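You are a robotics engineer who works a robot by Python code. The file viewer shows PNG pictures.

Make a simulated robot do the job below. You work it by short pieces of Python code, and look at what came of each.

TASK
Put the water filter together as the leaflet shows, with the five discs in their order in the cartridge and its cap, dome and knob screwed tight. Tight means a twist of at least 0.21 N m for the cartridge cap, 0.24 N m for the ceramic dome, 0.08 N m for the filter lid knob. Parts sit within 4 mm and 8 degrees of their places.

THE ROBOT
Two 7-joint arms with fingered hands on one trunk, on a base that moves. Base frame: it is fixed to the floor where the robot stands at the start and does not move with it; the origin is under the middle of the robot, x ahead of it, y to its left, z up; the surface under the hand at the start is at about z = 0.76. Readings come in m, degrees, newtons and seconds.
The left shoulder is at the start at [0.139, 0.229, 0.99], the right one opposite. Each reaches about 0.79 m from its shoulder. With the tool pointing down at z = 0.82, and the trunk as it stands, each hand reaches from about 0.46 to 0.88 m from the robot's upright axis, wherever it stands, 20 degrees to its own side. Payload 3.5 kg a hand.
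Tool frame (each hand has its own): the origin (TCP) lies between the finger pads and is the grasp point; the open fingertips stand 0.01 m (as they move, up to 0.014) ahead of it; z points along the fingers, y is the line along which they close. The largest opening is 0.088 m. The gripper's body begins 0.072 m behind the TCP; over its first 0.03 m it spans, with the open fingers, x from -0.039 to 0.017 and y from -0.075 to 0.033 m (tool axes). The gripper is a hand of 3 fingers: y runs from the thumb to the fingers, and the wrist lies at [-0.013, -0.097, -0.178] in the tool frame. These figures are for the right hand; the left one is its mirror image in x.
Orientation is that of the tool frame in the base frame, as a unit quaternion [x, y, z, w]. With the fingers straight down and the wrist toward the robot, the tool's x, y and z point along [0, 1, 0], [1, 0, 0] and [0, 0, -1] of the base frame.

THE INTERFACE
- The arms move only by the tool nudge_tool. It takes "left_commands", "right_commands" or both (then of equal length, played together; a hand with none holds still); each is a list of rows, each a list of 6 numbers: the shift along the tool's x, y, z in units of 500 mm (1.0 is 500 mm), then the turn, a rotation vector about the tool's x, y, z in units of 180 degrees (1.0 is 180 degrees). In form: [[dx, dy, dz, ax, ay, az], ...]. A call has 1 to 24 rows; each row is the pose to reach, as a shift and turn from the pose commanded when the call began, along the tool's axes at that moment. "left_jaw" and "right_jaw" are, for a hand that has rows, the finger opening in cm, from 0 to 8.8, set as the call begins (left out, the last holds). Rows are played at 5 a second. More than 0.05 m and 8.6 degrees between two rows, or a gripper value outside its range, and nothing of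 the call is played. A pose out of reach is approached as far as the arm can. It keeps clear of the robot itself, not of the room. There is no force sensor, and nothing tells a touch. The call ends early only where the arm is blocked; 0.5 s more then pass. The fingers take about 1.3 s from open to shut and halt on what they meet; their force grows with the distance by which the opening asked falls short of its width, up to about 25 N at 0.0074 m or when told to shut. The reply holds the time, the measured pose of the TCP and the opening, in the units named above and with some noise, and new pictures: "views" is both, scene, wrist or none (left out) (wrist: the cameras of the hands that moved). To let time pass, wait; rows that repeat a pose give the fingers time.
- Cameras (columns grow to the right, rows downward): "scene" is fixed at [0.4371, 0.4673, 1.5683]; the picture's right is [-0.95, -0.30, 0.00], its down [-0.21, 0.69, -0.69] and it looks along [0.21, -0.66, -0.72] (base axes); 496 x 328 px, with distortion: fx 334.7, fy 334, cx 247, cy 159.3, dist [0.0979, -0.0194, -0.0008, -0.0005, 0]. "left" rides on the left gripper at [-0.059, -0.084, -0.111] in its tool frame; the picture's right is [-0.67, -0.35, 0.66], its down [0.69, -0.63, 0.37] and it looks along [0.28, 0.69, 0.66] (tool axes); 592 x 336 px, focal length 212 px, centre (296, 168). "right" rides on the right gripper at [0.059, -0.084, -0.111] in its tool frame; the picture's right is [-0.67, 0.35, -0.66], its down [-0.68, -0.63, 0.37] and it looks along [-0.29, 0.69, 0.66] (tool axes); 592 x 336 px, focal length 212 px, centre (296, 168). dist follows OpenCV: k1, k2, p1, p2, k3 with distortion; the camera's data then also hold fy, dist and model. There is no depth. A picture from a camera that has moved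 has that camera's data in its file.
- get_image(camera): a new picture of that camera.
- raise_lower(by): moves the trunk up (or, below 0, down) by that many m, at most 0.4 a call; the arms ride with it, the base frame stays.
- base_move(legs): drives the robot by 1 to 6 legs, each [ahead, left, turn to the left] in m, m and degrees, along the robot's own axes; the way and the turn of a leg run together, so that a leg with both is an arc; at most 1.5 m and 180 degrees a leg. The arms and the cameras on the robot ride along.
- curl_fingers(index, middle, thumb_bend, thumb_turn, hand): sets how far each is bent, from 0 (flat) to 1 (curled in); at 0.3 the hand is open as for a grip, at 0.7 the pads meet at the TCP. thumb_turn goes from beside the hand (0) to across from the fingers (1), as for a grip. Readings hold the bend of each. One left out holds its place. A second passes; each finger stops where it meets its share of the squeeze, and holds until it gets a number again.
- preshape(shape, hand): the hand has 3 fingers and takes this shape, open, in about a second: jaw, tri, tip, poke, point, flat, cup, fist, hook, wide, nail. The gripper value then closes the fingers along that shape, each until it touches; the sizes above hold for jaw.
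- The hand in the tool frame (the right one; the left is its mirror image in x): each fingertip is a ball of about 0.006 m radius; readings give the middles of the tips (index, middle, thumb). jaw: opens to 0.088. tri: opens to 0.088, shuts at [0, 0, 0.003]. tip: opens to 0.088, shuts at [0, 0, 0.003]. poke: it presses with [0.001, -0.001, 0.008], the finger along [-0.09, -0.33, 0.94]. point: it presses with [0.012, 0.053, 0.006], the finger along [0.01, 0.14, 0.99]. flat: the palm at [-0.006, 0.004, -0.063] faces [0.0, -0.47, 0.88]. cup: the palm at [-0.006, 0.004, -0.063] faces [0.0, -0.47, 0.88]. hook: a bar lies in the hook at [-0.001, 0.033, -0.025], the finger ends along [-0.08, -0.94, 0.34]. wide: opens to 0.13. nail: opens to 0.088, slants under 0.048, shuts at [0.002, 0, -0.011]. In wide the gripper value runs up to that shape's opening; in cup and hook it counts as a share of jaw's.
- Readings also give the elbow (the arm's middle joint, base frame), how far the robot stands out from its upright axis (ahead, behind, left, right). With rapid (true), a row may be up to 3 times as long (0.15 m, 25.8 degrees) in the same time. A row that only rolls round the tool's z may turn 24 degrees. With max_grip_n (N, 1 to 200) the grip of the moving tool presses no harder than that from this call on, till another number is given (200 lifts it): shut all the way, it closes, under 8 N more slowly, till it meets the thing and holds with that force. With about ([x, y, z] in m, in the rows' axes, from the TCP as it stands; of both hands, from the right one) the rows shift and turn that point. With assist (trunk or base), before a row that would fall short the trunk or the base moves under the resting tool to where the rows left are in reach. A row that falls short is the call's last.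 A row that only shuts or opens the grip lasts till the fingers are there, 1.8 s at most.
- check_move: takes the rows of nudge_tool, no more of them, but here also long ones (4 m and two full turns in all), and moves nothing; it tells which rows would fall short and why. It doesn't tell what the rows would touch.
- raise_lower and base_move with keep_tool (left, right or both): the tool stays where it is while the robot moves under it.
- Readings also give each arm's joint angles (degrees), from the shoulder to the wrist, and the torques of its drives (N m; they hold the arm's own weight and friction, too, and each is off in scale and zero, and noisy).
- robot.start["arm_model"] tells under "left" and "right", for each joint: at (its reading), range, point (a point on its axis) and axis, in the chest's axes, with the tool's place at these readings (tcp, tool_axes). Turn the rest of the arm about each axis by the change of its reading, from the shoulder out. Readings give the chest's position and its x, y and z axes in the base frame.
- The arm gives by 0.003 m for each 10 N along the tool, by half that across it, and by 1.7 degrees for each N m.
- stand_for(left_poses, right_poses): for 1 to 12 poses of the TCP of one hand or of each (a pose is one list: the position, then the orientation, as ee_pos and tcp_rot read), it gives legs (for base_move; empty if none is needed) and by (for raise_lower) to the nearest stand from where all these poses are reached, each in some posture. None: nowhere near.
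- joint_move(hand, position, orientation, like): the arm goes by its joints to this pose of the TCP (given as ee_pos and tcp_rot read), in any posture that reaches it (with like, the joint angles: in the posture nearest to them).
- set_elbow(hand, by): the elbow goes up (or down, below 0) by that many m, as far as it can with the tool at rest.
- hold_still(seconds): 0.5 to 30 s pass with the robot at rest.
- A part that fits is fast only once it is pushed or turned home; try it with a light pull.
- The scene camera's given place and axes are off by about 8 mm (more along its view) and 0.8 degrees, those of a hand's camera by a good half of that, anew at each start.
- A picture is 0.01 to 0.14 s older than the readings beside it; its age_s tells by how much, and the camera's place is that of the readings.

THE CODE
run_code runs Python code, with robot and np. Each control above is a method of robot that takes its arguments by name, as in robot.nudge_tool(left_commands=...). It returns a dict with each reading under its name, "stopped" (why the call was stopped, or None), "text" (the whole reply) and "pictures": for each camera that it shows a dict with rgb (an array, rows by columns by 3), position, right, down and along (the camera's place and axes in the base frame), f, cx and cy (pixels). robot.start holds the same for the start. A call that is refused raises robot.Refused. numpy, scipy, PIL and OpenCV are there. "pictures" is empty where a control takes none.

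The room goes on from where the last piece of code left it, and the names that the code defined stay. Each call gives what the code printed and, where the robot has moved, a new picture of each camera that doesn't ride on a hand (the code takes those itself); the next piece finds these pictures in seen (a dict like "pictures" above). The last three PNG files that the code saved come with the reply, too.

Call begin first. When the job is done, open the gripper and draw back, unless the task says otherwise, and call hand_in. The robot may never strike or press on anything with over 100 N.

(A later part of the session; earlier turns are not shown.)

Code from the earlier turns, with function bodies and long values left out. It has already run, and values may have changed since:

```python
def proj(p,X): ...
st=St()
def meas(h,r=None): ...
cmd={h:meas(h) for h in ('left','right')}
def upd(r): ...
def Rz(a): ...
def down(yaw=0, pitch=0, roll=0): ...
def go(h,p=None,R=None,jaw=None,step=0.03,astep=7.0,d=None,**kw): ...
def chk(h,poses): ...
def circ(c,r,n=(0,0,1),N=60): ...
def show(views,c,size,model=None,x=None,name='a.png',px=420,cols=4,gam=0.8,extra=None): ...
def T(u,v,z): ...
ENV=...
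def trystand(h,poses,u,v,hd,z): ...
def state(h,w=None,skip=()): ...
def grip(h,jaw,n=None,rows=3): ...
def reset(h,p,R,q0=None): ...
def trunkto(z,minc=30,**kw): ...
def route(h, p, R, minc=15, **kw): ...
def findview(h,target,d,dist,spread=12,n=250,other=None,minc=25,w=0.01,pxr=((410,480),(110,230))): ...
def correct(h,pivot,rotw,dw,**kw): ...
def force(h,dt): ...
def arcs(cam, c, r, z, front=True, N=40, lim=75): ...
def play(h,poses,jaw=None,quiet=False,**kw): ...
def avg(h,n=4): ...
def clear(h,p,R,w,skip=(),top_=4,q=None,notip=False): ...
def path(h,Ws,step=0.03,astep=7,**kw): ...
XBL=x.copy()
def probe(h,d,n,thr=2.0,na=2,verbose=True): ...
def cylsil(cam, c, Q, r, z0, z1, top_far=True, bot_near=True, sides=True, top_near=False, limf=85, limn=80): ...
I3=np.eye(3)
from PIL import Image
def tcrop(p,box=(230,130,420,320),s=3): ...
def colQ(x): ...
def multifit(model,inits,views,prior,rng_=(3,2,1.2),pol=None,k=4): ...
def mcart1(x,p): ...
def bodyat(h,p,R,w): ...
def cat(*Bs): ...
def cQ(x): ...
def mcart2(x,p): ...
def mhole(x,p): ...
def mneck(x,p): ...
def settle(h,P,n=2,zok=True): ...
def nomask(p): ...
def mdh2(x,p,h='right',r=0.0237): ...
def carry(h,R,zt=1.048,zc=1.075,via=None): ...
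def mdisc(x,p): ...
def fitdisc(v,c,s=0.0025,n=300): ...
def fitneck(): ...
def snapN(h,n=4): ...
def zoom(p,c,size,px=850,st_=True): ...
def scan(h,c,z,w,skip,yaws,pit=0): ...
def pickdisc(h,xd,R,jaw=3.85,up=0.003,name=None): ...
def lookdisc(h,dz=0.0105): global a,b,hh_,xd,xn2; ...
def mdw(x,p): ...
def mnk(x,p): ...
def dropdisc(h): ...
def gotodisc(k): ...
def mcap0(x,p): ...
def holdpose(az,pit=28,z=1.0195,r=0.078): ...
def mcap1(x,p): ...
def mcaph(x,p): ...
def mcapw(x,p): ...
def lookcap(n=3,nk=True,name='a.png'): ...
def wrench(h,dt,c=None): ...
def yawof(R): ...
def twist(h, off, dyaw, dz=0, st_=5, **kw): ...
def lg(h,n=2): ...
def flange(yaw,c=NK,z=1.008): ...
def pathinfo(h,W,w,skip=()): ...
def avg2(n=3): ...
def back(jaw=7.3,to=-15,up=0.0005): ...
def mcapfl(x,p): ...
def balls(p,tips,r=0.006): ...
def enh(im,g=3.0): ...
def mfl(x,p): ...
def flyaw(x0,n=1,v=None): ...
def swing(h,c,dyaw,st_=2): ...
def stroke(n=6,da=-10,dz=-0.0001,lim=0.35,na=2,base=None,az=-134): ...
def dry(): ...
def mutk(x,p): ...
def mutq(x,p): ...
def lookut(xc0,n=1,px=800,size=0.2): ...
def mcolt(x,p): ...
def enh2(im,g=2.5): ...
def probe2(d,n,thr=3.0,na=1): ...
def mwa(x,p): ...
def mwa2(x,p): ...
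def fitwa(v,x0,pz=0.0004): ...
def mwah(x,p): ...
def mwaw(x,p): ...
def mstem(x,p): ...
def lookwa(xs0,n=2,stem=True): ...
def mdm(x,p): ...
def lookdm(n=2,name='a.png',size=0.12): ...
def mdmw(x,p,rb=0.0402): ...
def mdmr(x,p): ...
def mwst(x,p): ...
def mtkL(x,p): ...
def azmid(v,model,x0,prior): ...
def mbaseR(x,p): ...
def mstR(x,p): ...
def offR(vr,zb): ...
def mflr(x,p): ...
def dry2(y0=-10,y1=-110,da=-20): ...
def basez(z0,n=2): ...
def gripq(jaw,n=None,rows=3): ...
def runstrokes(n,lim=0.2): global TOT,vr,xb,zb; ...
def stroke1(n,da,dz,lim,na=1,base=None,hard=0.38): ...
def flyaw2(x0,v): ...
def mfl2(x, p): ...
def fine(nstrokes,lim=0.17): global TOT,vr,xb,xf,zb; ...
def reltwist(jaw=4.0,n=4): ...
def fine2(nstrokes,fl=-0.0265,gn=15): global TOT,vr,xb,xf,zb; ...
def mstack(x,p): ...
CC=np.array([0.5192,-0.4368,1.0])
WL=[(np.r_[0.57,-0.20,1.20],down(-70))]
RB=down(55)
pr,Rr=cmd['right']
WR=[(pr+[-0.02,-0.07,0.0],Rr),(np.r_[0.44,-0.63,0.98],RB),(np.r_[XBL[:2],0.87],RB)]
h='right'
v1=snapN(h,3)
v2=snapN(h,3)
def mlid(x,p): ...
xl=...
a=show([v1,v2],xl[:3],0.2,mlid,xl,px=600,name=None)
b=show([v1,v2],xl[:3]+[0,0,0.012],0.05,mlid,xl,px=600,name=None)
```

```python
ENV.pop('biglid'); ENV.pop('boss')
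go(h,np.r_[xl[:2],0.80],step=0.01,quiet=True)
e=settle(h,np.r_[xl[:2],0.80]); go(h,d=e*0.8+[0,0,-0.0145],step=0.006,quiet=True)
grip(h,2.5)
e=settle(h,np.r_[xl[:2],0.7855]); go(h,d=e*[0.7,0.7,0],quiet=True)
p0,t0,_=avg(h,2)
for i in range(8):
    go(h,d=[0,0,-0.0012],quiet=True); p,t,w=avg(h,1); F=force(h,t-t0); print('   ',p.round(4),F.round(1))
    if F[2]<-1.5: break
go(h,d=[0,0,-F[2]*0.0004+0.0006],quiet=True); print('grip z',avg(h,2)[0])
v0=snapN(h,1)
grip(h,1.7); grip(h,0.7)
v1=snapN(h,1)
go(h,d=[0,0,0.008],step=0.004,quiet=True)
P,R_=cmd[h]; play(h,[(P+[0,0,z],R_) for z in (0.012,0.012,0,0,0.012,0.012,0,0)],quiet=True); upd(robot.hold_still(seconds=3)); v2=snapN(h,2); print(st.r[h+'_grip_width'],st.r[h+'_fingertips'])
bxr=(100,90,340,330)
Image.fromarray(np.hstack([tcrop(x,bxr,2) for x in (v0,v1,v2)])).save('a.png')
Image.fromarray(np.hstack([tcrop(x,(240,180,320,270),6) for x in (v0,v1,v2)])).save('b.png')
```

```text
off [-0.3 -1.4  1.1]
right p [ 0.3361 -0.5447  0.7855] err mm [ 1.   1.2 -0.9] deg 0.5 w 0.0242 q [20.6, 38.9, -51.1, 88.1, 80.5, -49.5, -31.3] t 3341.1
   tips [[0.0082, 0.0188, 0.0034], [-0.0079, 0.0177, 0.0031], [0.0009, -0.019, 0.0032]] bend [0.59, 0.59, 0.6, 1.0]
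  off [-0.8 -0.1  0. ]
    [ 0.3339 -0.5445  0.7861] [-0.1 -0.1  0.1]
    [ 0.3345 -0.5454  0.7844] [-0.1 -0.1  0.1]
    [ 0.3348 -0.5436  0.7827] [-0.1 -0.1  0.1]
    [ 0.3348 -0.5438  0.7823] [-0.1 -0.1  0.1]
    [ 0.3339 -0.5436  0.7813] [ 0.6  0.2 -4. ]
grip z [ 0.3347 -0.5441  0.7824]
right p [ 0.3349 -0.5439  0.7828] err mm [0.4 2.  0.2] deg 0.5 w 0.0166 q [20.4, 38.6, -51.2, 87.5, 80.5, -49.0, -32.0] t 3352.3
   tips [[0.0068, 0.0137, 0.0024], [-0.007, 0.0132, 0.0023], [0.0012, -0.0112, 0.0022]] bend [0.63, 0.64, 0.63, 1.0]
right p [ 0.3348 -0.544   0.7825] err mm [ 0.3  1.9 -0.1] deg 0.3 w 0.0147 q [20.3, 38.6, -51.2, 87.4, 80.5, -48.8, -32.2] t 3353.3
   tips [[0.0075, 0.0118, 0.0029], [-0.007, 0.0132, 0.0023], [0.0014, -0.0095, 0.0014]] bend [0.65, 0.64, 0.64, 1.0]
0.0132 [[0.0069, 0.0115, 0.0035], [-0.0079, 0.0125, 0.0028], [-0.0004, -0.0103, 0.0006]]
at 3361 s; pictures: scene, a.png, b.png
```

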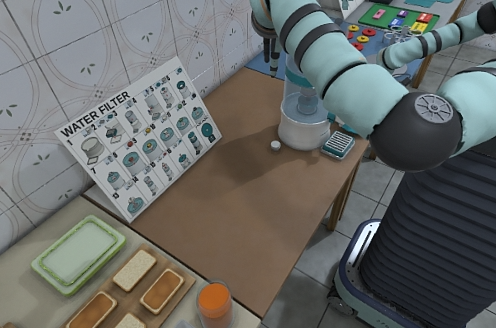

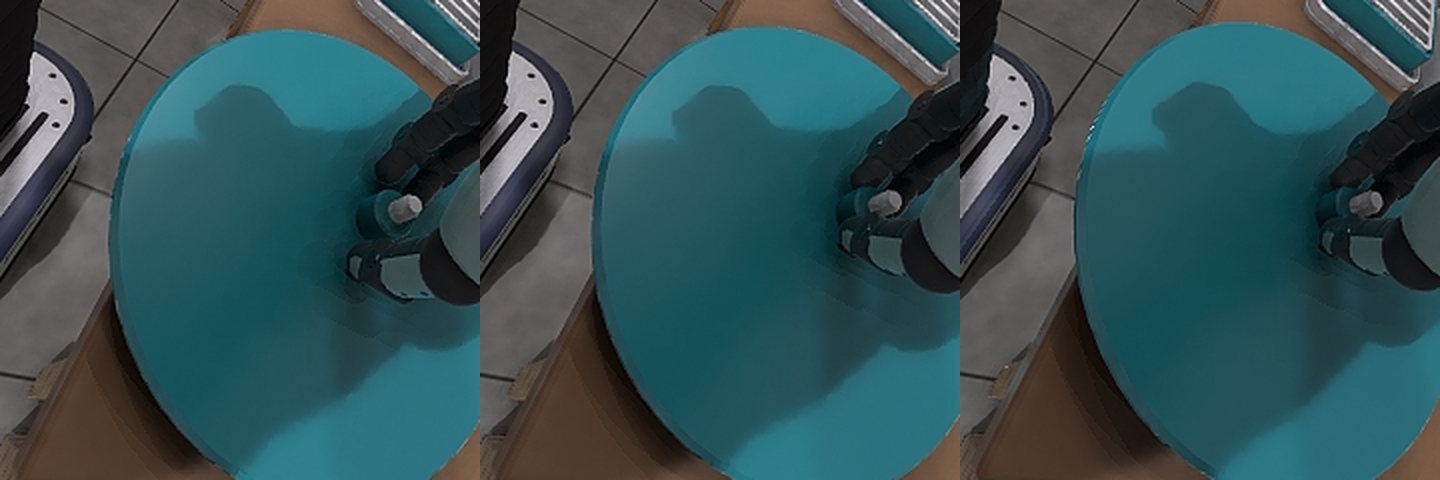

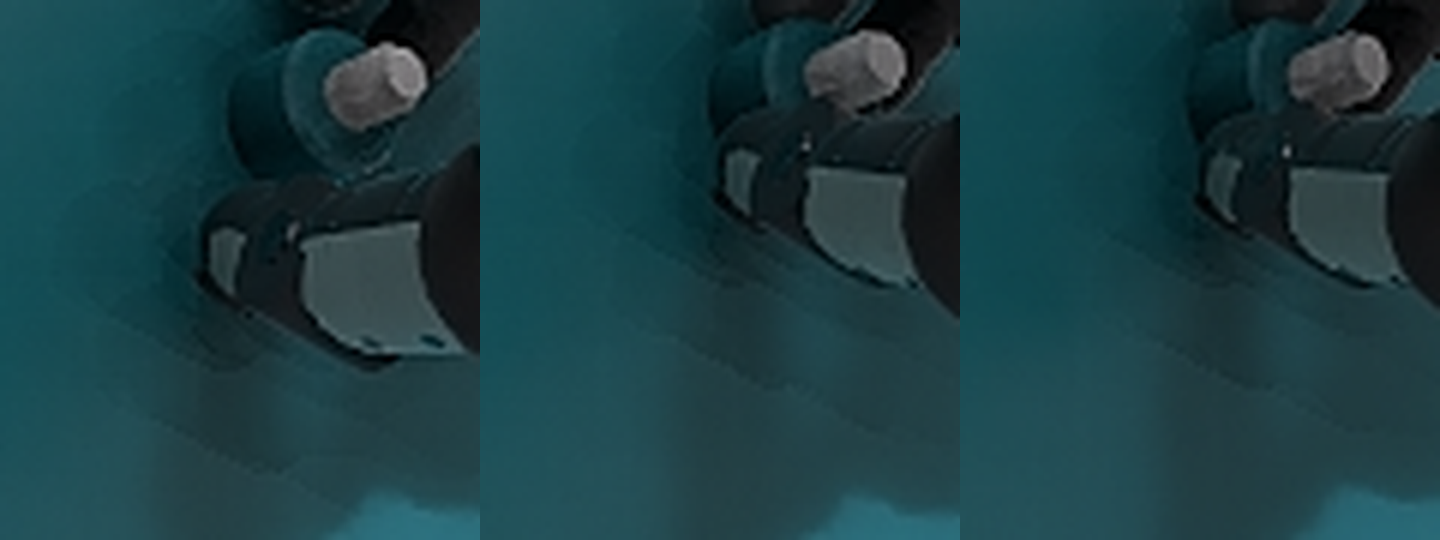

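```python
go(h,T(0.525,-0.44,0.80),step=0.015)
upd(robot.hold_still(seconds=8)); v3=snapN(h,2); print(st.r[h+'_grip_width'],st.r[h+'_fingertips'])
def mlidw(x,p):
    cam=p['position']; Q=colQ(x); c=np.array(x[:3]); cl=Q.T@(cam-c)
    if p['h']=='right': return [c+arcs(cl,[0,0],0.083,-0.003,front=True,lim=78,N=60)@Q.T,c+arcs(cl,[0,0],0.083,0,front=False,lim=95,N=60)@Q.T]+cylsil(cam,c,Q,0.004,0.012,0.0222,top_near=True,bot_near=False)
    return cylsil(cam,c,Q,0.083,-0.003,0,sides=False,limf=75,limn=75)+6*cylsil(cam,c,Q,0.083,-0.003,0,top_far=False,bot_near=False)
for v in (v2,v3):
    P_=v['T']['right'][0]; x=multifit(mlidw,[np.r_[P_+[a,b,-0.0105],0,0] for a in (-0.002,0,0.002) for b in (-0.002,0,0.002)],[v],prior=[0.005,0.005,0.003,0.005,0.005],k=2); print(((x[:3]-P_)*1000).round(1))
a=show([v3],x[:3],0.2,mlidw,x,px=540,name=None)
Image.fromarray(np.hstack([a]+[tcrop(x_,(240,180,320,270),6) for x_ in (v2,v3)])).save('a.png')
```

```text
right p [ 0.3736 -0.5716  0.7999] err mm [ 0.2  2.7 -0.1] deg 0.6 w 0.0132 q [26.3, 38.5, -50.0, 80.9, 89.6, -52.3, -36.9] t 3361.8
0.0132 [[0.0069, 0.0115, 0.0035], [-0.0066, 0.0125, 0.0026], [0.0012, -0.0095, 0.0026]]
best [ 0.3338 -0.5441  0.7801  0.001   0.0032] [0.0503 0.053 ]
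[  0.6   0.6 -10.2]
best [ 0.3746 -0.5701  0.7895  0.0005  0.0047] [0.0777 0.0597]
[  1.2   1.5 -10.5]
at 3371 s; pictures: scene, a.png
```

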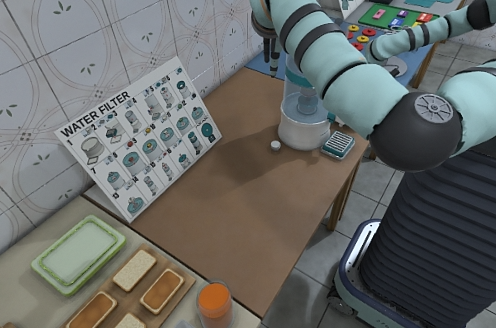

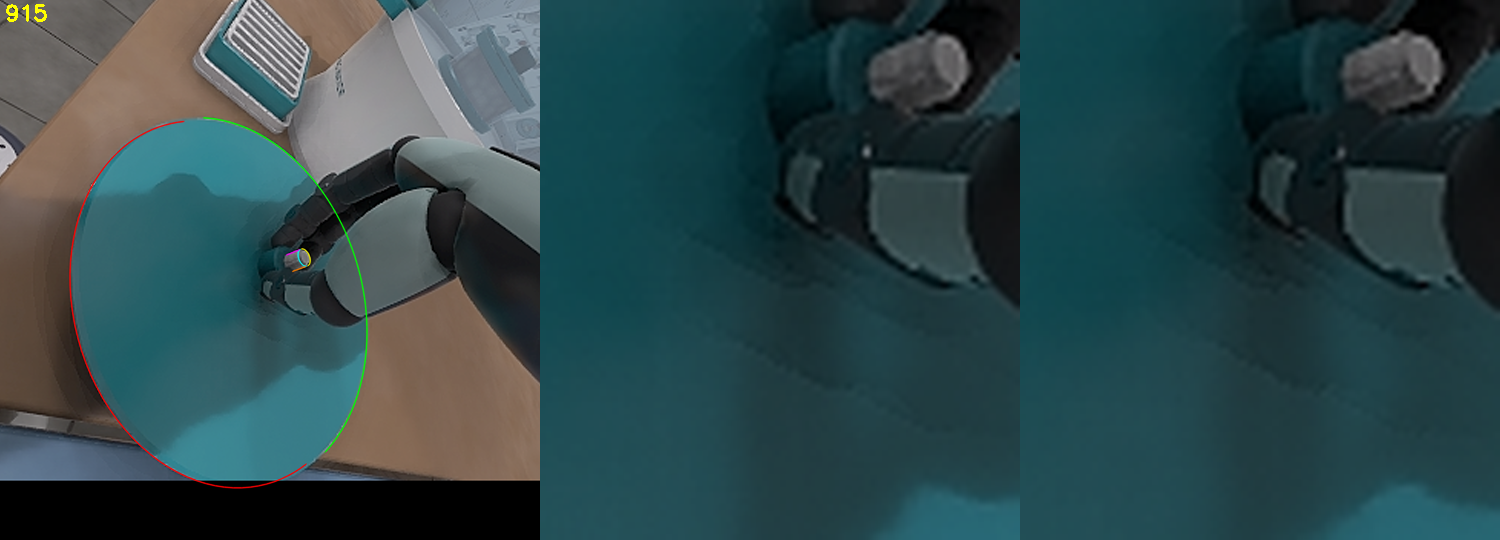

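```python
tgt=np.r_[CC[:2],1.145]; d=Rz(-70)@np.array([1,0,0.])+[0,0,-0.03]
ENV['lidz']=('cyl',CC[:2].copy(),0.10,1.135,1.21)
ob=bodyat('right',np.r_[CC[:2],1.16],RB,0.02)
vw=findview('left',tgt,d,0.24,n=300,other=ob,minc=22,w=0.04,pxr=((400,460),(130,210)))
print(route('left',*vw)); ENV.pop('lidz')
WR=[(T(0.535,-0.445,1.0),RB),(T(0.54,-0.44,1.19),RB),(np.r_[CC[:2],1.19],RB)]
pathinfo('right',WR,0.02)
print(min(np.linalg.norm(w_[0][:2]-CC[:2]) for w_ in WR[:2])-0.083-0.0802)
print(path(h,WR,step=0.02))
vr=snapN('right',2); vl=snapN('left',2); print(vl['position'],st.r[h+'_grip_width'])
show([vl,vr],np.r_[CC[:2],1.155],0.2,px=800)
```

```text
view [ 0.5865 -0.1334  1.0776] [  8.  42. -19. 118.  49. -31.  81.] clear 50 gap 127
left p [ 0.522  -0.2989  1.0768] err mm [ 0.2  0.2 -0.8] deg 0.3 w 0.0423 q [6.7, 41.3, -17.9, 118.2, 50.5, -31.6, 79.6] t 3374.5
True
   [ 0.382 -0.582  1.   ] clear (38, 'table', 'tip') arm (116, 'pole') gap 259 e 0.0002 [ 39.  57. -46. 108. 101. -68.  -8.]
   [ 0.388 -0.579  1.19 ] clear (74, 'lower', 'finger') arm (181, 'pole') gap 255 e 0.0001 [ 62.  66. -42. 112. 125. -83.   8.]
   [ 0.519 -0.437  1.19 ] clear (41, 'lower', 'tip') arm (184, 'lower') gap 145 e 0.0002 [ 80.  33. -53.  82. 113. -83.  12.]
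0.030188195018446565
right p [ 0.5198 -0.4347  1.1893] err mm [ 0.6  2.1 -0.7] deg 0.4 w 0.0139 q [79.7, 33.2, -52.5, 82.4, 112.8, -83.4, 12.8] t 3381.8
True
[ 0.4312 -0.2194  1.1668] 0.0138
at 3384 s; pictures: scene, a.png
```

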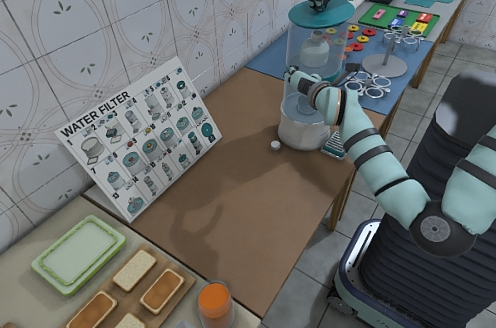

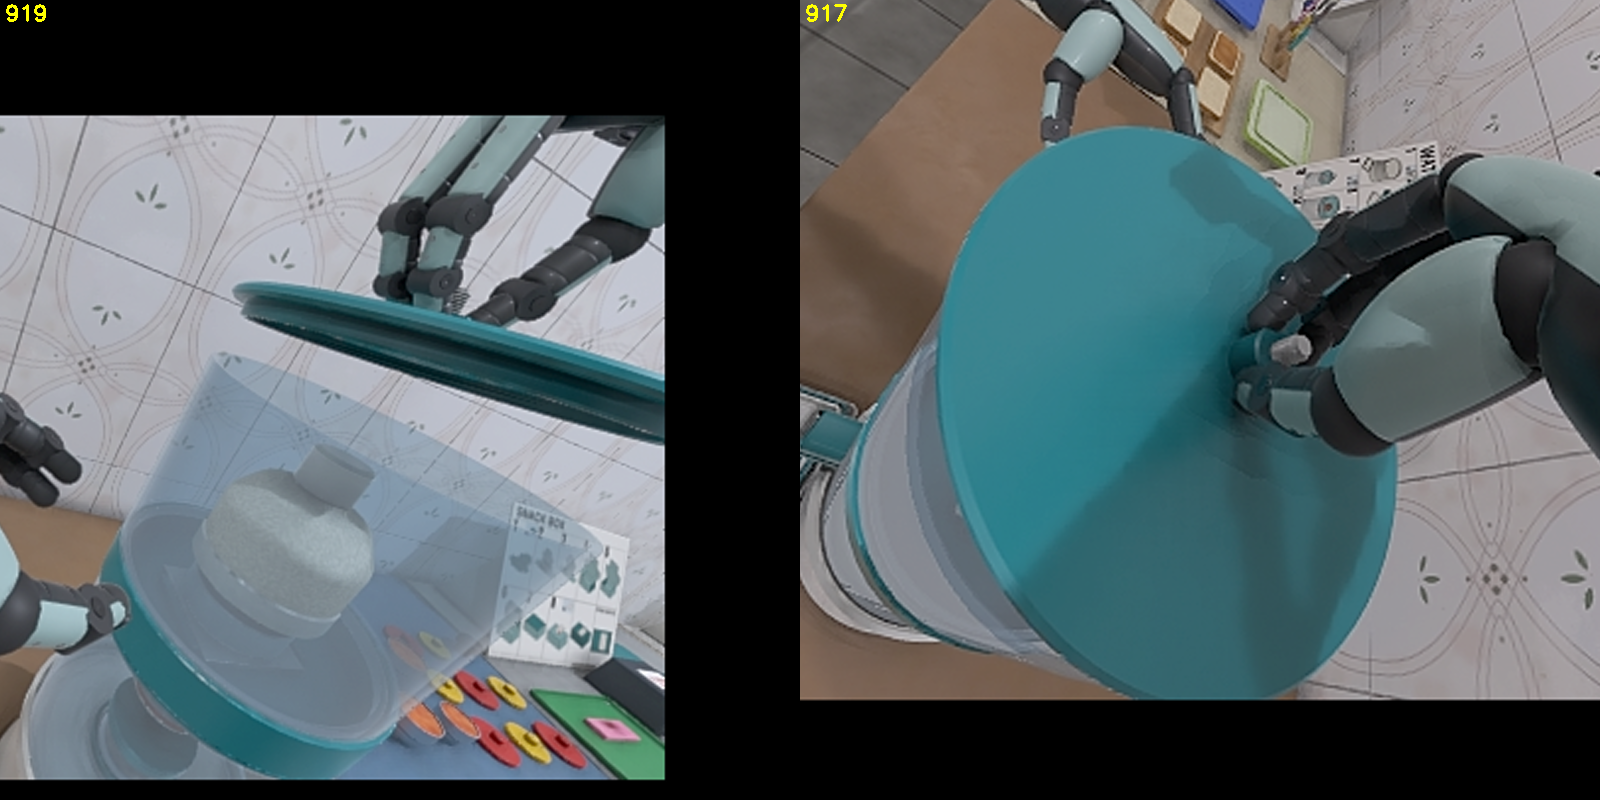

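```python
def mlidw(x,p):
    cam=p['position']; Q=colQ(x); c=np.array(x[:3]); cl=Q.T@(cam-c)
    if p['h']=='right': return [c+arcs(cl,[0,0],0.083,-0.003,front=True,lim=78,N=60)@Q.T,c+arcs(cl,[0,0],0.083,0,front=False,lim=95,N=60)@Q.T]+cylsil(cam,c,Q,0.004,0.012,0.0222,top_near=True,bot_near=False)
    return [c+arcs(cl,[0,0],0.083,0,front=cl[2]<0,lim=80,N=60)@Q.T,c+arcs(cl,[0,0],0.0765,-0.009,front=cl[2]>-0.009,lim=78,N=60)@Q.T]+6*cylsil(cam,c,Q,0.083,-0.003,0,top_far=False,bot_near=False)
def mrim(x,p):
    cam=p['position']; c=np.r_[x[:2],0]
    if p['h']=='right': return 2*cylsil(cam,c,I3,0.0798,x[2]-0.09,x[2]-0.03,top_far=False,bot_near=False)+[arcs(cam,x[:2],0.0802,x[2]-0.109,lim=60)]
    return 2*cylsil(cam,c,I3,0.0798,x[2]-0.05,x[2],top_far=False,bot_near=False)+[arcs(cam,x[:2],0.0798,x[2],front=True,lim=70),arcs(cam,x[:2],0.0802,x[2]-0.109,lim=60)]
def looklid(t0=None,n=2,size=0.19):
    vr=snapN('right',n); vl=snapN('left',n); P_=vr['T']['right'][0]
    ts=[(a,b) for a in (-0.003,0,0.003) for b in (0,0.003,0.006,0.009)] if t0 is None else [(t0[0]+a,t0[1]+b) for a in (-0.002,0,0.002) for b in (-0.002,0,0.002)]
    x=multifit(mlidw,[np.r_[P_+[0.001,0.001,z],t] for z in (-0.013,-0.0105) for t in ts],[vl,vr],prior=[0.005,0.005,0.003,0.005,0.005],k=3)
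    xr=multifit(mrim,[np.r_[CC[:2]+[a,b],1.1395] for a in (-0.002,0,0.002) for b in (-0.002,0,0.002)],[vl,vr],prior=[0.005,0.005,0.002],k=3)
    sk=x[:3]+colQ(x)@np.array([0,0,-0.009]); print('skirt - rim mm',((sk-xr)*1000).round(1),'tilt',(x[3:]*1000).round(1),'from TCP',((x[:3]-P_)*1000).round(1))
    show([vl,vr],(x[:3]+xr)/2,size,lambda x_,p:mlidw(x,p)+mrim(xr,p),x,px=800); return x,xr,vl,vr
x,xr,vl,vr=looklid()
```

```text
best [ 0.5213 -0.4325  1.1782  0.0005  0.0065] [0.078  0.0621 0.0768]
best [ 0.5213 -0.4352  1.1405] [0.0611 0.0546 0.0559]
skirt - rim mm [-1.   2.8 28.8] tilt [0.5 6.5] from TCP [  1.4   2.3 -11. ]
at 3386 s; pictures: scene, a.png
```

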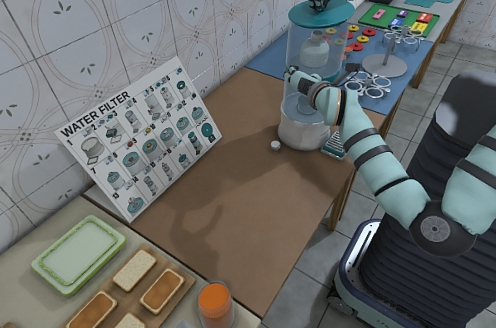

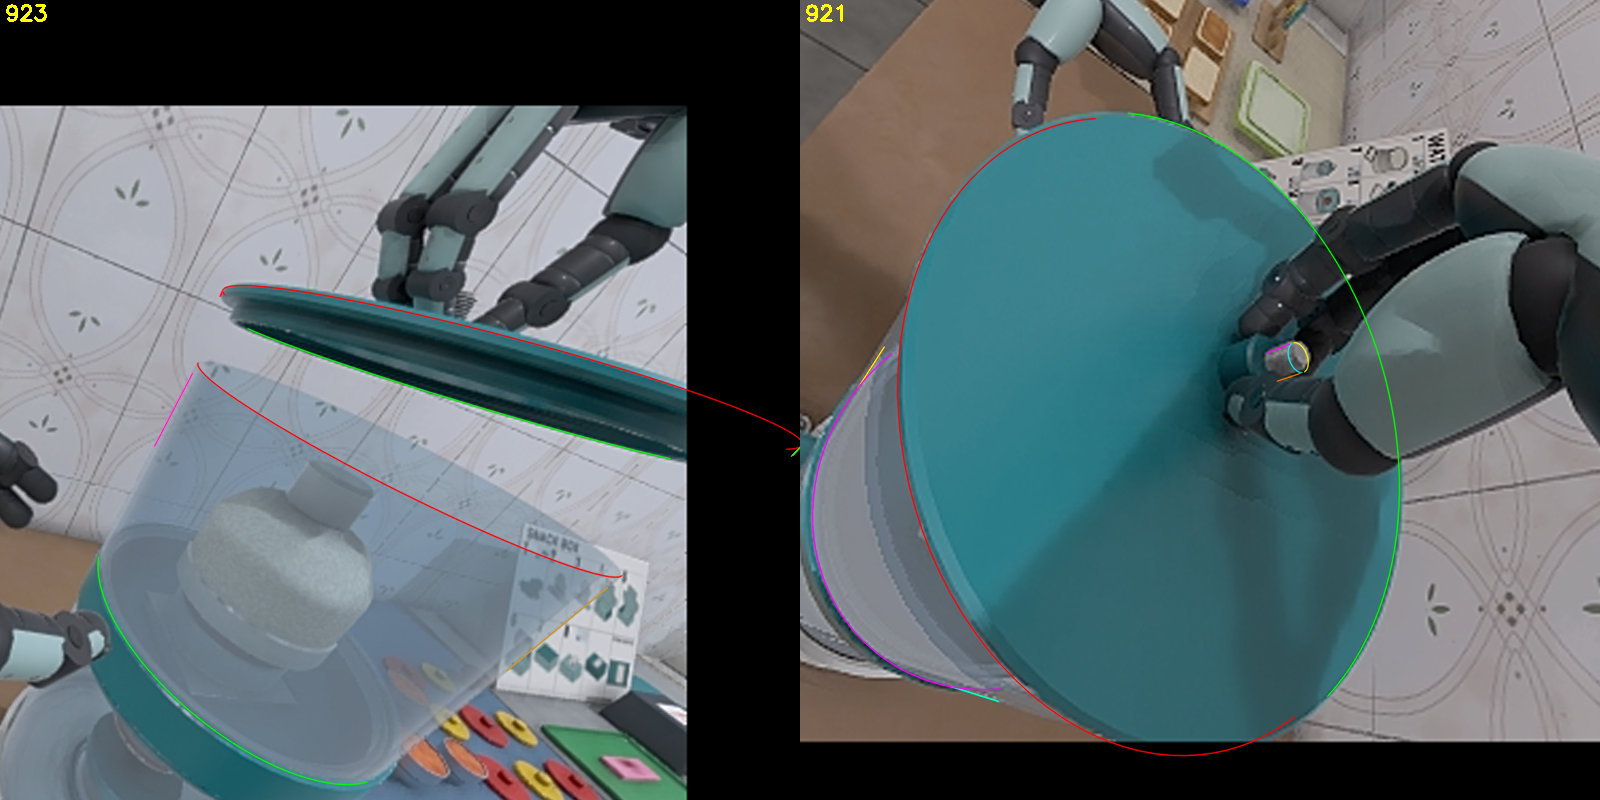

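```python
correct(h,x[:3],[-0.5,-6.3,0],np.array([-0.001,-0.003,-0.020]),step=0.006,astep=2)
x,xr,vl,vr=looklid((0,0))
```

```text
right p [ 0.5177 -0.4375  1.1691] err mm [ 0.7  2.2 -0.7] deg 0.5 w 0.014 q [74.8, 35.1, -52.1, 89.8, 102.8, -77.1, 12.1] t 3387.1
best [ 0.5202 -0.435   1.1586 -0.0016 -0.    ] [0.0667 0.0655 0.0589]
best [ 0.521  -0.4353  1.1405] [0.0621 0.0622 0.0527]
skirt - rim mm [-0.8  0.1  9.1] tilt [-1.6 -0. ] from TCP [  2.4   2.4 -10.6]
at 3389 s; pictures: scene, a.png
```

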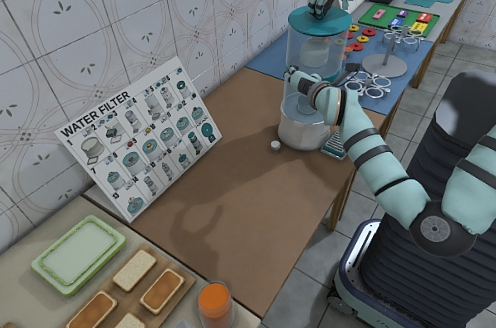

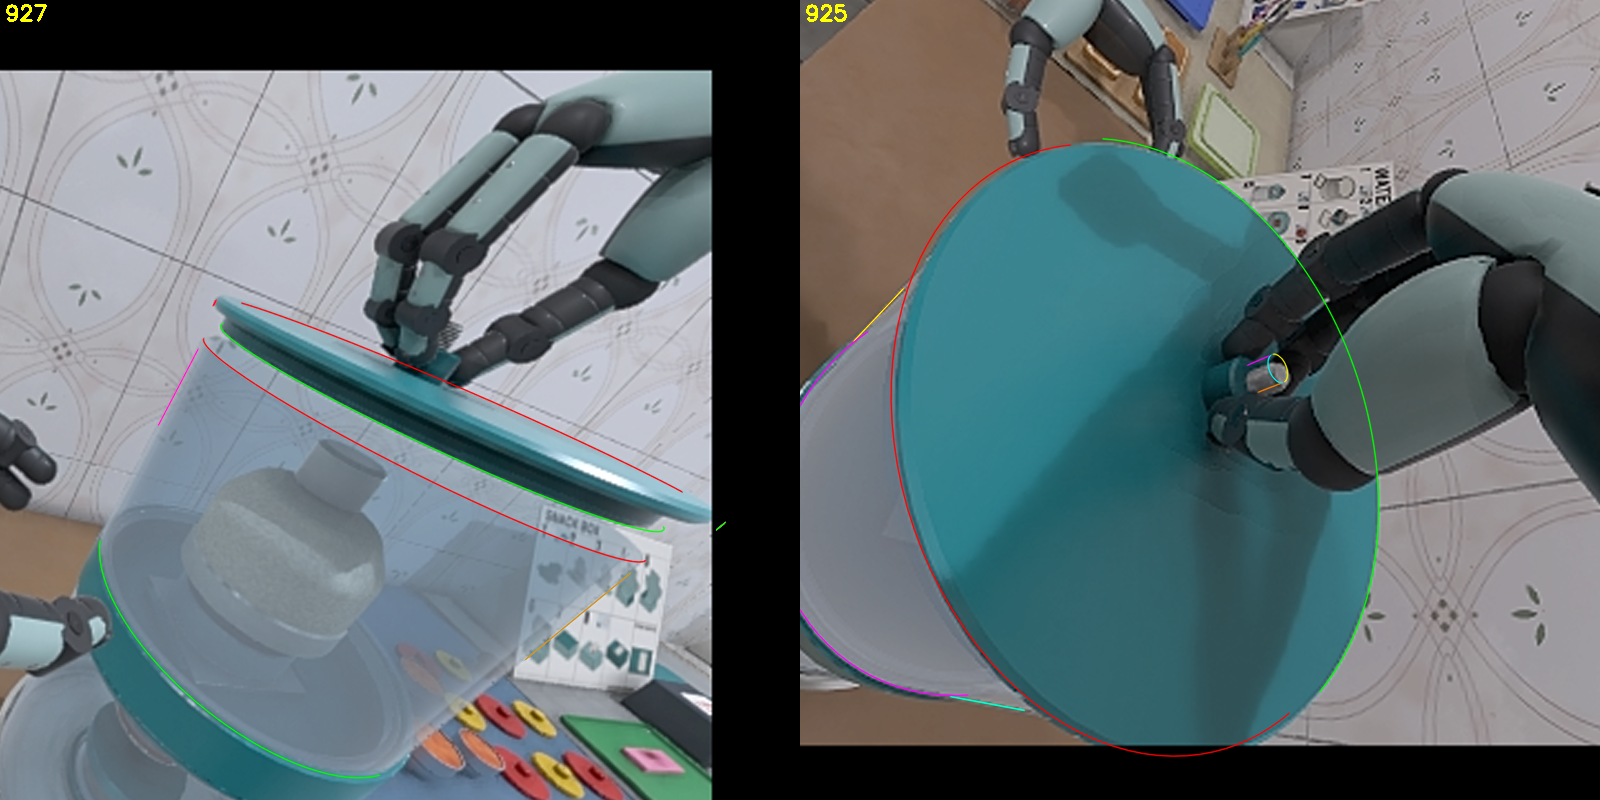

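```python
correct(h,x[:3],[1.0,0,0],np.array([0.0003,-0.0003,-0.004]),step=0.004,astep=2)
print(probe(h,[0,0,-0.0015],12,thr=3.0,na=1))
x,xr,vl,vr=looklid((0,0))
```

```text
right p [ 0.5186 -0.4383  1.1648] err mm [ 1.3  1.9 -1. ] deg 0.2 w 0.0142 q [73.8, 35.2, -51.8, 89.9, 102.3, -76.2, 11.4] t 3389.9
  p [ 0.5178 -0.4376  1.1637] lag 0.4 F [-0.3 -0.3  0.3] w 0.0142
  p [ 0.518  -0.4392  1.1624] lag 0.6 F [-0.  -0.2  0.1] w 0.0142
  p [ 0.5184 -0.4379  1.1614] lag 1.1 F [-1.  -0.6 -0.6] w 0.0114
  p [ 0.5182 -0.4391  1.1603] lag 1.5 F [-0.3 -0.3 -0. ] w 0.0116
  p [ 0.5179 -0.4399  1.1575] lag 0.2 F [-0.4 -0.3 -0.1] w 0.0106
  p [ 0.5186 -0.4388  1.1574] lag 1.6 F [-0.1 -0.4 -1. ] w 0.0106
  p [ 0.5189 -0.4378  1.1554] lag 1.1 F [-1.   0.2 -2.5] w 0.0119
  p [ 0.5187 -0.4379  1.1553] lag 2.5 F [-1.7 -0.4 -4.6] w 0.0119
True
best [ 0.5196 -0.4356  1.1442 -0.0007 -0.0001] [0.0633 0.0593 0.0631]
best [ 0.5209 -0.4354  1.1402] [0.0663 0.0665 0.0661]
skirt - rim mm [-1.3 -0.3 -4.9] tilt [-0.7 -0.1] from TCP [  1.    2.3 -11.1]
at 3402 s; pictures: scene, a.png
```

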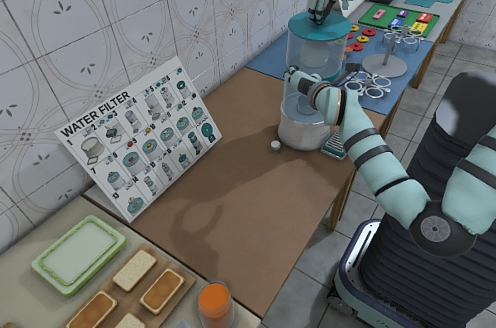

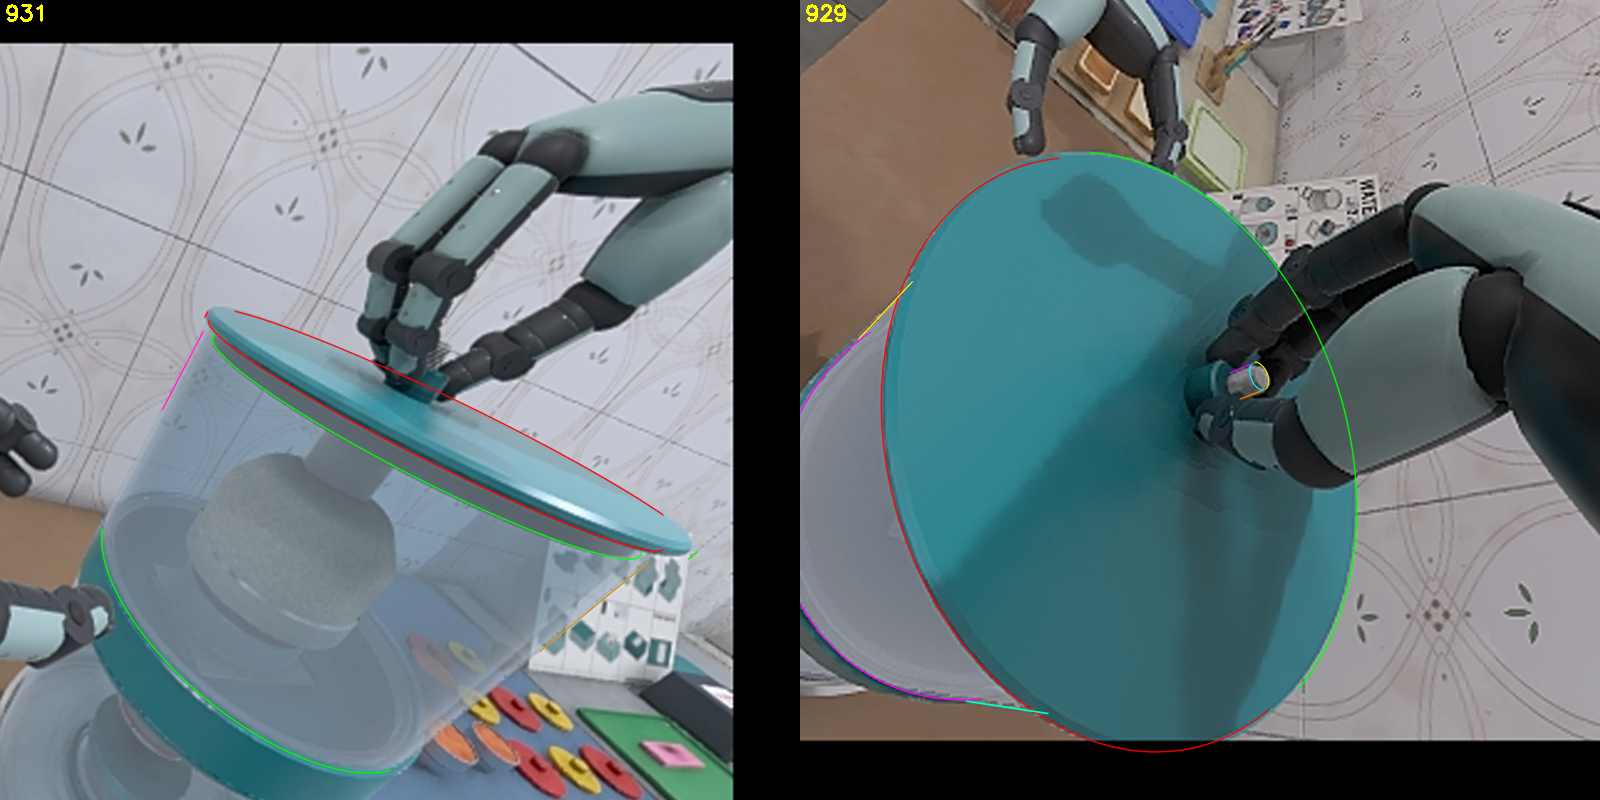

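```python
vb=snapN('left',3)
print(probe(h,[0,0,-0.0015],9,thr=13,na=1))
vp=snapN('left',3)
go(h,d=[0,0,(meas(h)[0][2]-cmd[h][0][2])+0.0005],step=0.003)
grip(h,2.6); go(h,d=[0,0,0.035],step=0.008)
va=snapN('left',3)
c=np.r_[CC[:2],1.142]
u=proj(va,c)[0].round().astype(int); bb=(u[0]-110,u[1]-55,u[0]+130,u[1]+65)
Image.fromarray(np.vstack([tcrop(q,bb,4) for q in (vb,vp,va)])).save('a.png')
```

```text
p [ 0.5183 -0.4398  1.1547] lag 0.9 F [-0.5  0.2 -3.7] w 0.0121
  p [ 0.5181 -0.4398  1.1542] lag 1.9 F [-1.4  0.2 -6.4] w 0.0121
  p [ 0.5169 -0.4379  1.1538] lag 3.0 F [-0.6 -0.4 -7.5] w 0.0117
  p [ 0.5168 -0.4378  1.1536] lag 4.3 F [  0.9   1.  -10.5] w 0.0119
  p [ 0.5165 -0.438   1.1533] lag 5.5 F [  1.4   2.2 -15.1] w 0.0126
True
right p [ 0.5182 -0.4401  1.1541] err mm [0.9 0.1 0.3] deg 0.3 w 0.0115 q [72.7, 34.9, -52.1, 89.8, 101.3, -75.4, 10.7] t 3411.7
right p [ 0.5176 -0.4372  1.1557] err mm [0.3 3.  1.9] deg 0.4 w 0.0279 q [73.0, 34.8, -52.2, 89.6, 101.5, -75.7, 10.8] t 3413.3
   tips [[0.0074, 0.0194, 0.0025], [-0.0083, 0.0191, 0.0039], [0.0001, -0.0208, 0.0021]] bend [0.58, 0.58, 0.56, 1.0]
right p [ 0.5186 -0.4393  1.1887] err mm [ 1.3  0.9 -0.1] deg 0.3 w 0.0277 q [76.7, 35.8, -51.4, 89.2, 105.4, -78.2, 12.5] t 3414.7
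at 3416 s; pictures: scene, a.png
```

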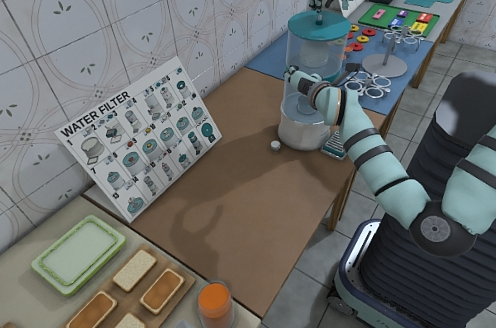

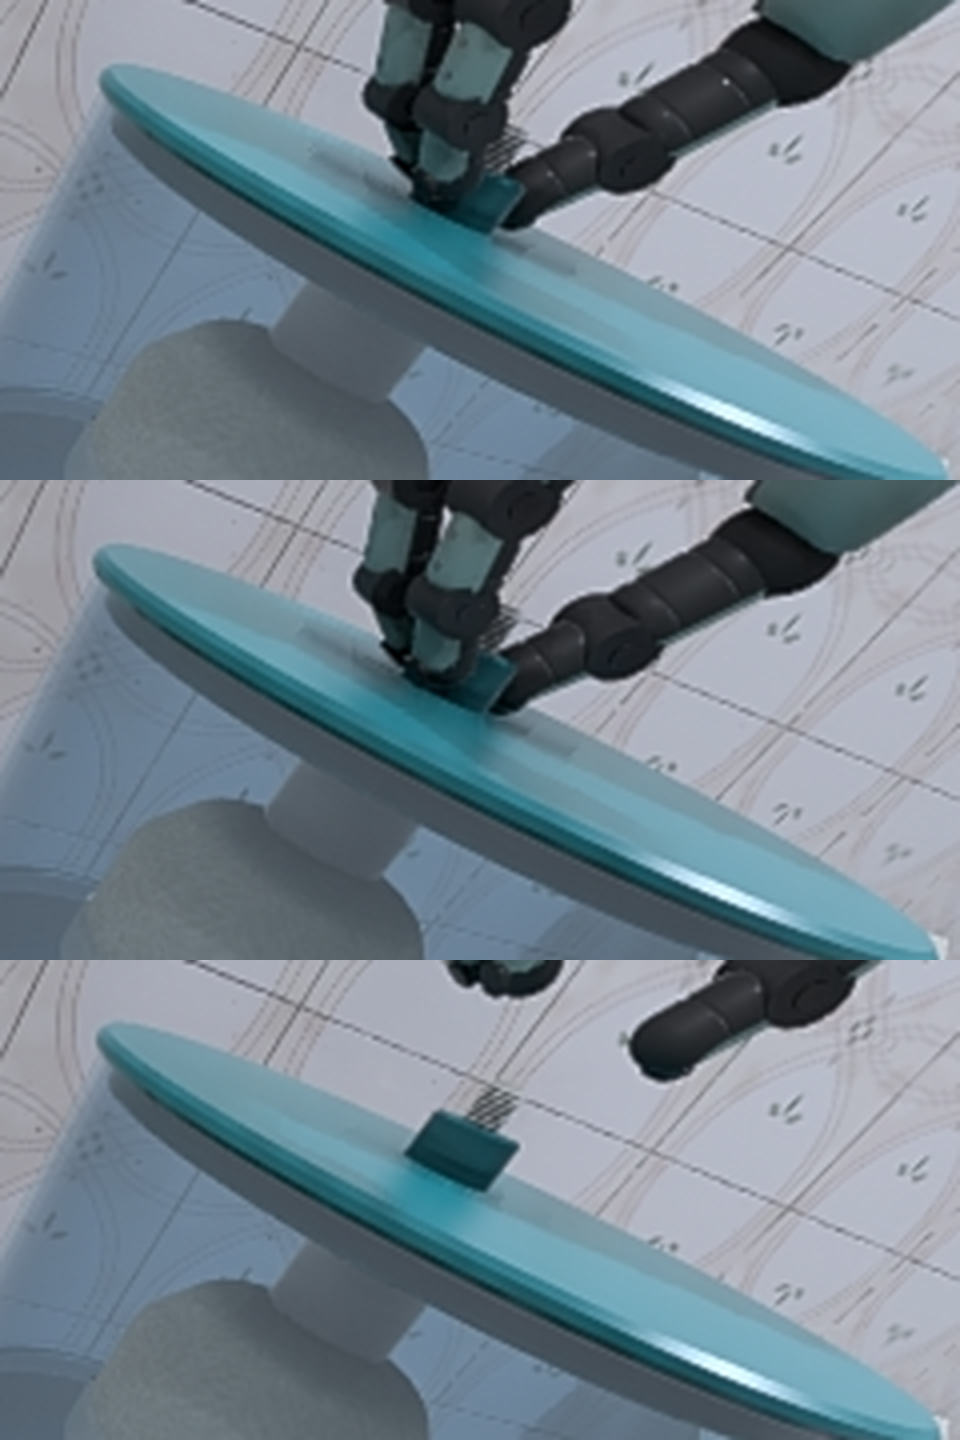

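```python
XL=np.array([0.5200,-0.4358,1.144]); CC=np.array([0.520,-0.436,1.0])
for k in ('lower','cfloor'):
    e=list(ENV[k]); e[1]=CC[:2].copy(); ENV[k]=tuple(e)
for k in ('stem','dome','domek'): ENV.pop(k)
ENV['lid']=('cyl',XL[:2].copy(),0.083,1.135,1.144); ENV['boss']=('cyl',XL[:2].copy(),0.009,1.14,1.156); ENV['stem']=('cyl',XL[:2].copy(),0.0045,1.14,1.167)
WR=[(np.r_[0.51,-0.45,1.21],RB),(T(0.54,-0.50,1.21),RB)]
pathinfo('right',WR,0.028); print(path('right',WR))
KN=np.array([0.5932,-0.3276,0.782])
for yaw in (-40,-60,-80,-100):
    print(yaw,clear('left',np.r_[KN[:2],0.778],down(yaw),0.042,skip=('table','knob'),top_=2))
    for z in (1.29,1.2,1.12): trystand('left',[(np.r_[KN[:2],0.778],down(yaw))],0.119,-0.28,-17,z)
```

```text
[ 0.51 -0.45  1.21] clear (22, 'stem', 'tip') arm (184, 'lid') gap 152 e 0.0000 [ 81.  37. -52.  84. 116. -85.  13.]
   [ 0.37  -0.636  1.21 ] clear (34, 'stem', 'tip') arm (204, 'lid') gap 173 e 0.0002 [ 58.  74. -36. 109. 135. -87.  -1.]
right p [ 0.3704 -0.6354  1.2085] err mm [ 0.2  0.6 -1.5] deg 0.1 w 0.0277 q [57.8, 73.7, -35.5, 109.6, 134.6, -87.6, 0.6] t 3419.1
True
-40 [(26, 'stand', 'cam'), (29, 'lower', 'cam')]
(0.119, -0.28, -17, 1.29)  | ok  [ 42  25 -59  55  47 -36  31] (89, 'lower')
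(0.119, -0.28, -17, 1.2)  | ok  [ 43  37 -53  83  50 -57  46] (96, 'lower')
(0.119, -0.28, -17, 1.12)  | ok  [ 49  46 -49 102  58 -72  57] (100, 'lower')
-60 [(18, 'stand', 'finger'), (32, 'lower', 'knuckle')]
(0.119, -0.28, -17, 1.29)  | ok  [ 44  24 -58  46  84 -34 -20] (102, 'lower')
(0.119, -0.28, -17, 1.2)  | ok  [ 45  38 -52  77  71 -50   9] (112, 'lower')
(0.119, -0.28, -17, 1.12)  | ok  [ 49  47 -46  97  73 -64  24] (116, 'lower')
-80 [(5, 'stand', 'finger'), (26, 'lower', 'knuckle')]
(0.119, -0.28, -17, 1.29)  | ok  [ 49  15 -45  23 107 -52 -63] (103, 'lower')
(0.119, -0.28, -17, 1.2)  | ok  [ 47  35 -49  67  94 -57 -26] (118, 'lower')
(0.119, -0.28, -17, 1.12)  | ok  [ 51  46 -45  89  93 -66  -7] (125, 'lower')
-100 [(-3, 'stand', 'finger'), (22, 'lower', 'knuckle')]
(0.119, -0.28, -17, 1.29)  | NO(0.026) [ 51  15 -47  22 115 -65 -77] (101, 'lower')
(0.119, -0.28, -17, 1.2)  | ok  [ 51  30 -46  54 110 -72 -51] (117, 'lower')
(0.119, -0.28, -17, 1.12)  | ok  [ 55  43 -44  78 110 -77 -31] (125, 'lower')
at 3419 s; pictures: scene
```

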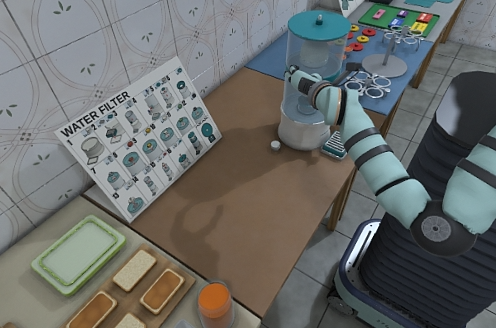

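```python
h='left'; RK=down(-48)
pl,Rl=cmd[h]
WL=[(pl+[0.01,0.06,0.0],Rl),(np.r_[0.62,-0.22,1.05],RK)]
pathinfo('left',WL,0.042); print(path('left',WL))
trunkto(1.22)
WL=[(np.r_[0.63,-0.28,0.86],RK),(np.r_[0.625,-0.295,0.80],RK)]
pathinfo('left',WL,0.042); print(path('left',WL)); v1=snapN(h,3)
WL=[(np.r_[KN[:2],0.81],RK)]
pathinfo('left',WL,0.042); print(path('left',WL,step=0.015)); v2=snapN(h,3)
show([v1,v2],KN-[0,0,0.01],0.05,px=700)
```

```text
[ 0.532 -0.239  1.078] clear (57, 'lower', 'tip') arm (248, 'lid') gap 355 e 0.0000 [  4.  56. -19. 116.  62. -18.  71.]
   [ 0.62 -0.22  1.05] clear (110, 'lower', 'tip') arm (221, 'lid') gap 408 e 0.0001 [ 54.  65. -55.  95.  89. -58.  26.]
left p [ 0.6188 -0.2202  1.0506] err mm [-1.2 -0.2  0.6] deg 0.3 w 0.0423 q [53.3, 66.0, -54.5, 96.2, 88.7, -58.4, 27.0] t 3422.7
True
None [0.0289, -0.3022, 1.2189] [[0.9506, -0.3017, -0.0727], [0.3025, 0.9531, 0.0], [0.0693, -0.022, 0.9974]] [-0.294, 0.16]
left p [ 0.62   -0.2197  0.9729] err mm [-0.1  0.1  0. ] deg 0.0 w 0.0423 q [52.3, 68.2, -50.4, 100.5, 87.8, -60.4, 29.4] t 3425.2
right p [ 0.3716 -0.6343  1.1328] err mm [-0.3  0.2  0.3] deg 0.0 w 0.0277 q [60.4, 78.4, -36.0, 113.4, 135.9, -84.4, 0.4] t 3425.2
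   [ 0.63 -0.28  0.86] clear (79, 'knob', 'tip') arm (151, 'lower') gap 390 e 0.0002 [ 49.  50. -56.  84.  72. -52.  27.]
   [ 0.625 -0.295  0.8  ] clear (29, 'knob', 'tip') arm (134, 'lower') gap 391 e 0.0001 [ 47.  42. -57.  75.  66. -45.  23.]
left p [ 0.6246 -0.2971  0.7978] err mm [-0.4 -2.1 -2.2] deg 0.3 w 0.0423 q [46.3, 42.6, -56.8, 76.0, 65.1, -45.2, 24.0] t 3427.4
True
   [ 0.593 -0.328  0.81 ] clear (19, 'knob', 'tip') arm (104, 'lower') gap 362 e 0.0001 [ 46.  41. -57.  83.  59. -51.  35.]
left p [ 0.5926 -0.328   0.8099] err mm [-0.6 -0.4 -0.1] deg 0.3 w 0.0423 q [45.3, 40.9, -56.2, 83.7, 57.9, -51.7, 35.7] t 3430.3
True
at 3432 s; pictures: scene, a.png
```

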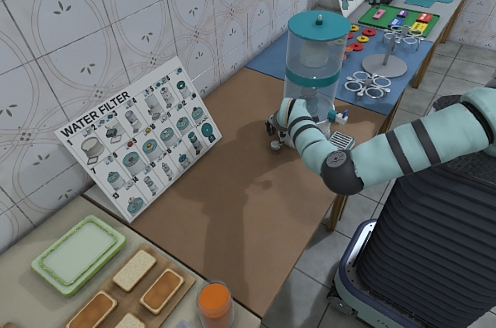

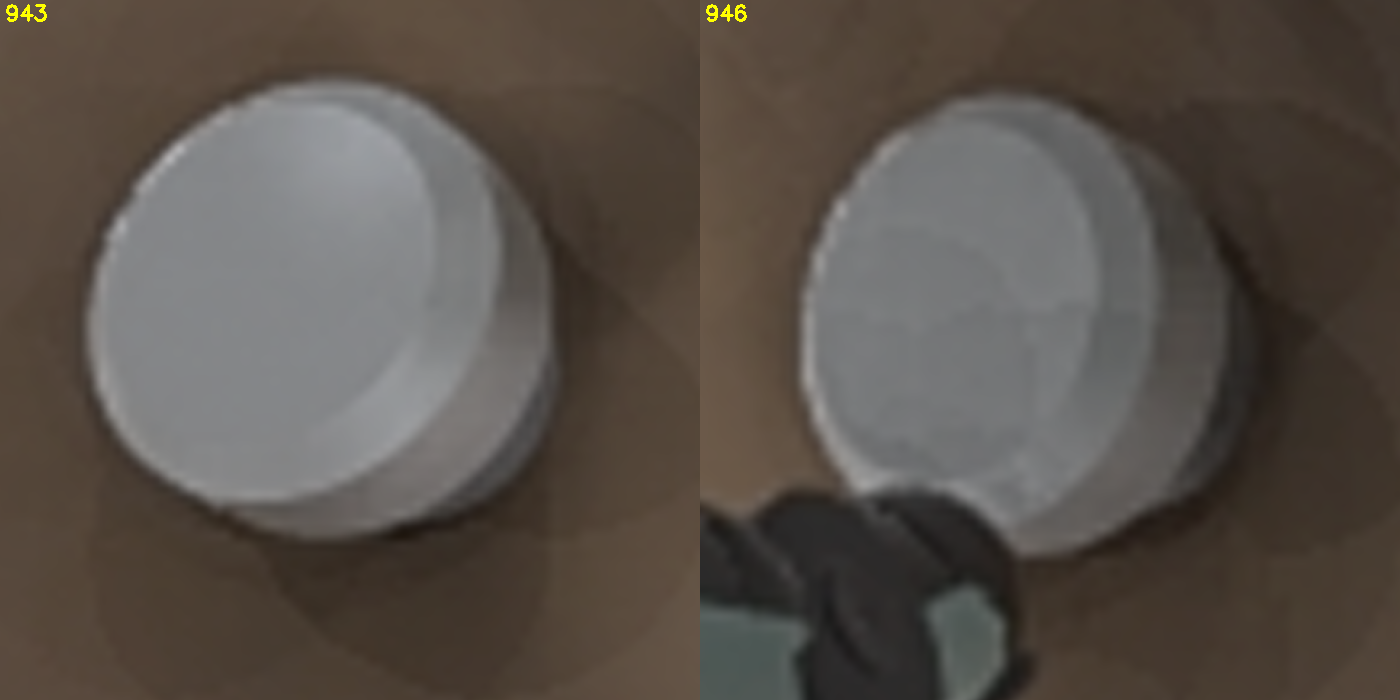

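```python
def mkn(x,p):
    cam=p['position']; c=np.r_[x[:2],0]
    # x: x,y,top,r head,chamfer depth,head depth,r top,r neck
    return [arcs(cam,x[:2],x[6],x[2],front=True,lim=80),arcs(cam,x[:2],x[6],x[2],front=False,lim=50),arcs(cam,x[:2],x[3],x[2]-x[4],front=True,lim=85),arcs(cam,x[:2],x[3],x[2]-x[5],front=True,lim=70),arcs(cam,x[:2],x[7],0.7618,front=True,lim=35)]
xk=multifit(mkn,[np.array([KN[0]+a,KN[1]+b,z,0.0155,0.003,0.011,0.013,0.011]) for a in (-0.002,-0.001,0,0.001) for b in (-0.001,0,0.001) for z in (0.781,0.783)],[v1,v2],prior=[0.005,0.005,0.004,0.003,0.002,0.003,0.003,0.003],rng_=(2,1.5,1.2))
show([v1,v2],KN-[0,0,0.01],0.05,mkn,xk,px=700)
```

```text
best [ 0.5938 -0.3289  0.7855  0.0161  0.0035  0.0126  0.0133  0.0099] [0.0727 0.0708 0.0727 0.0727]
at 3432 s; pictures: a.png
```

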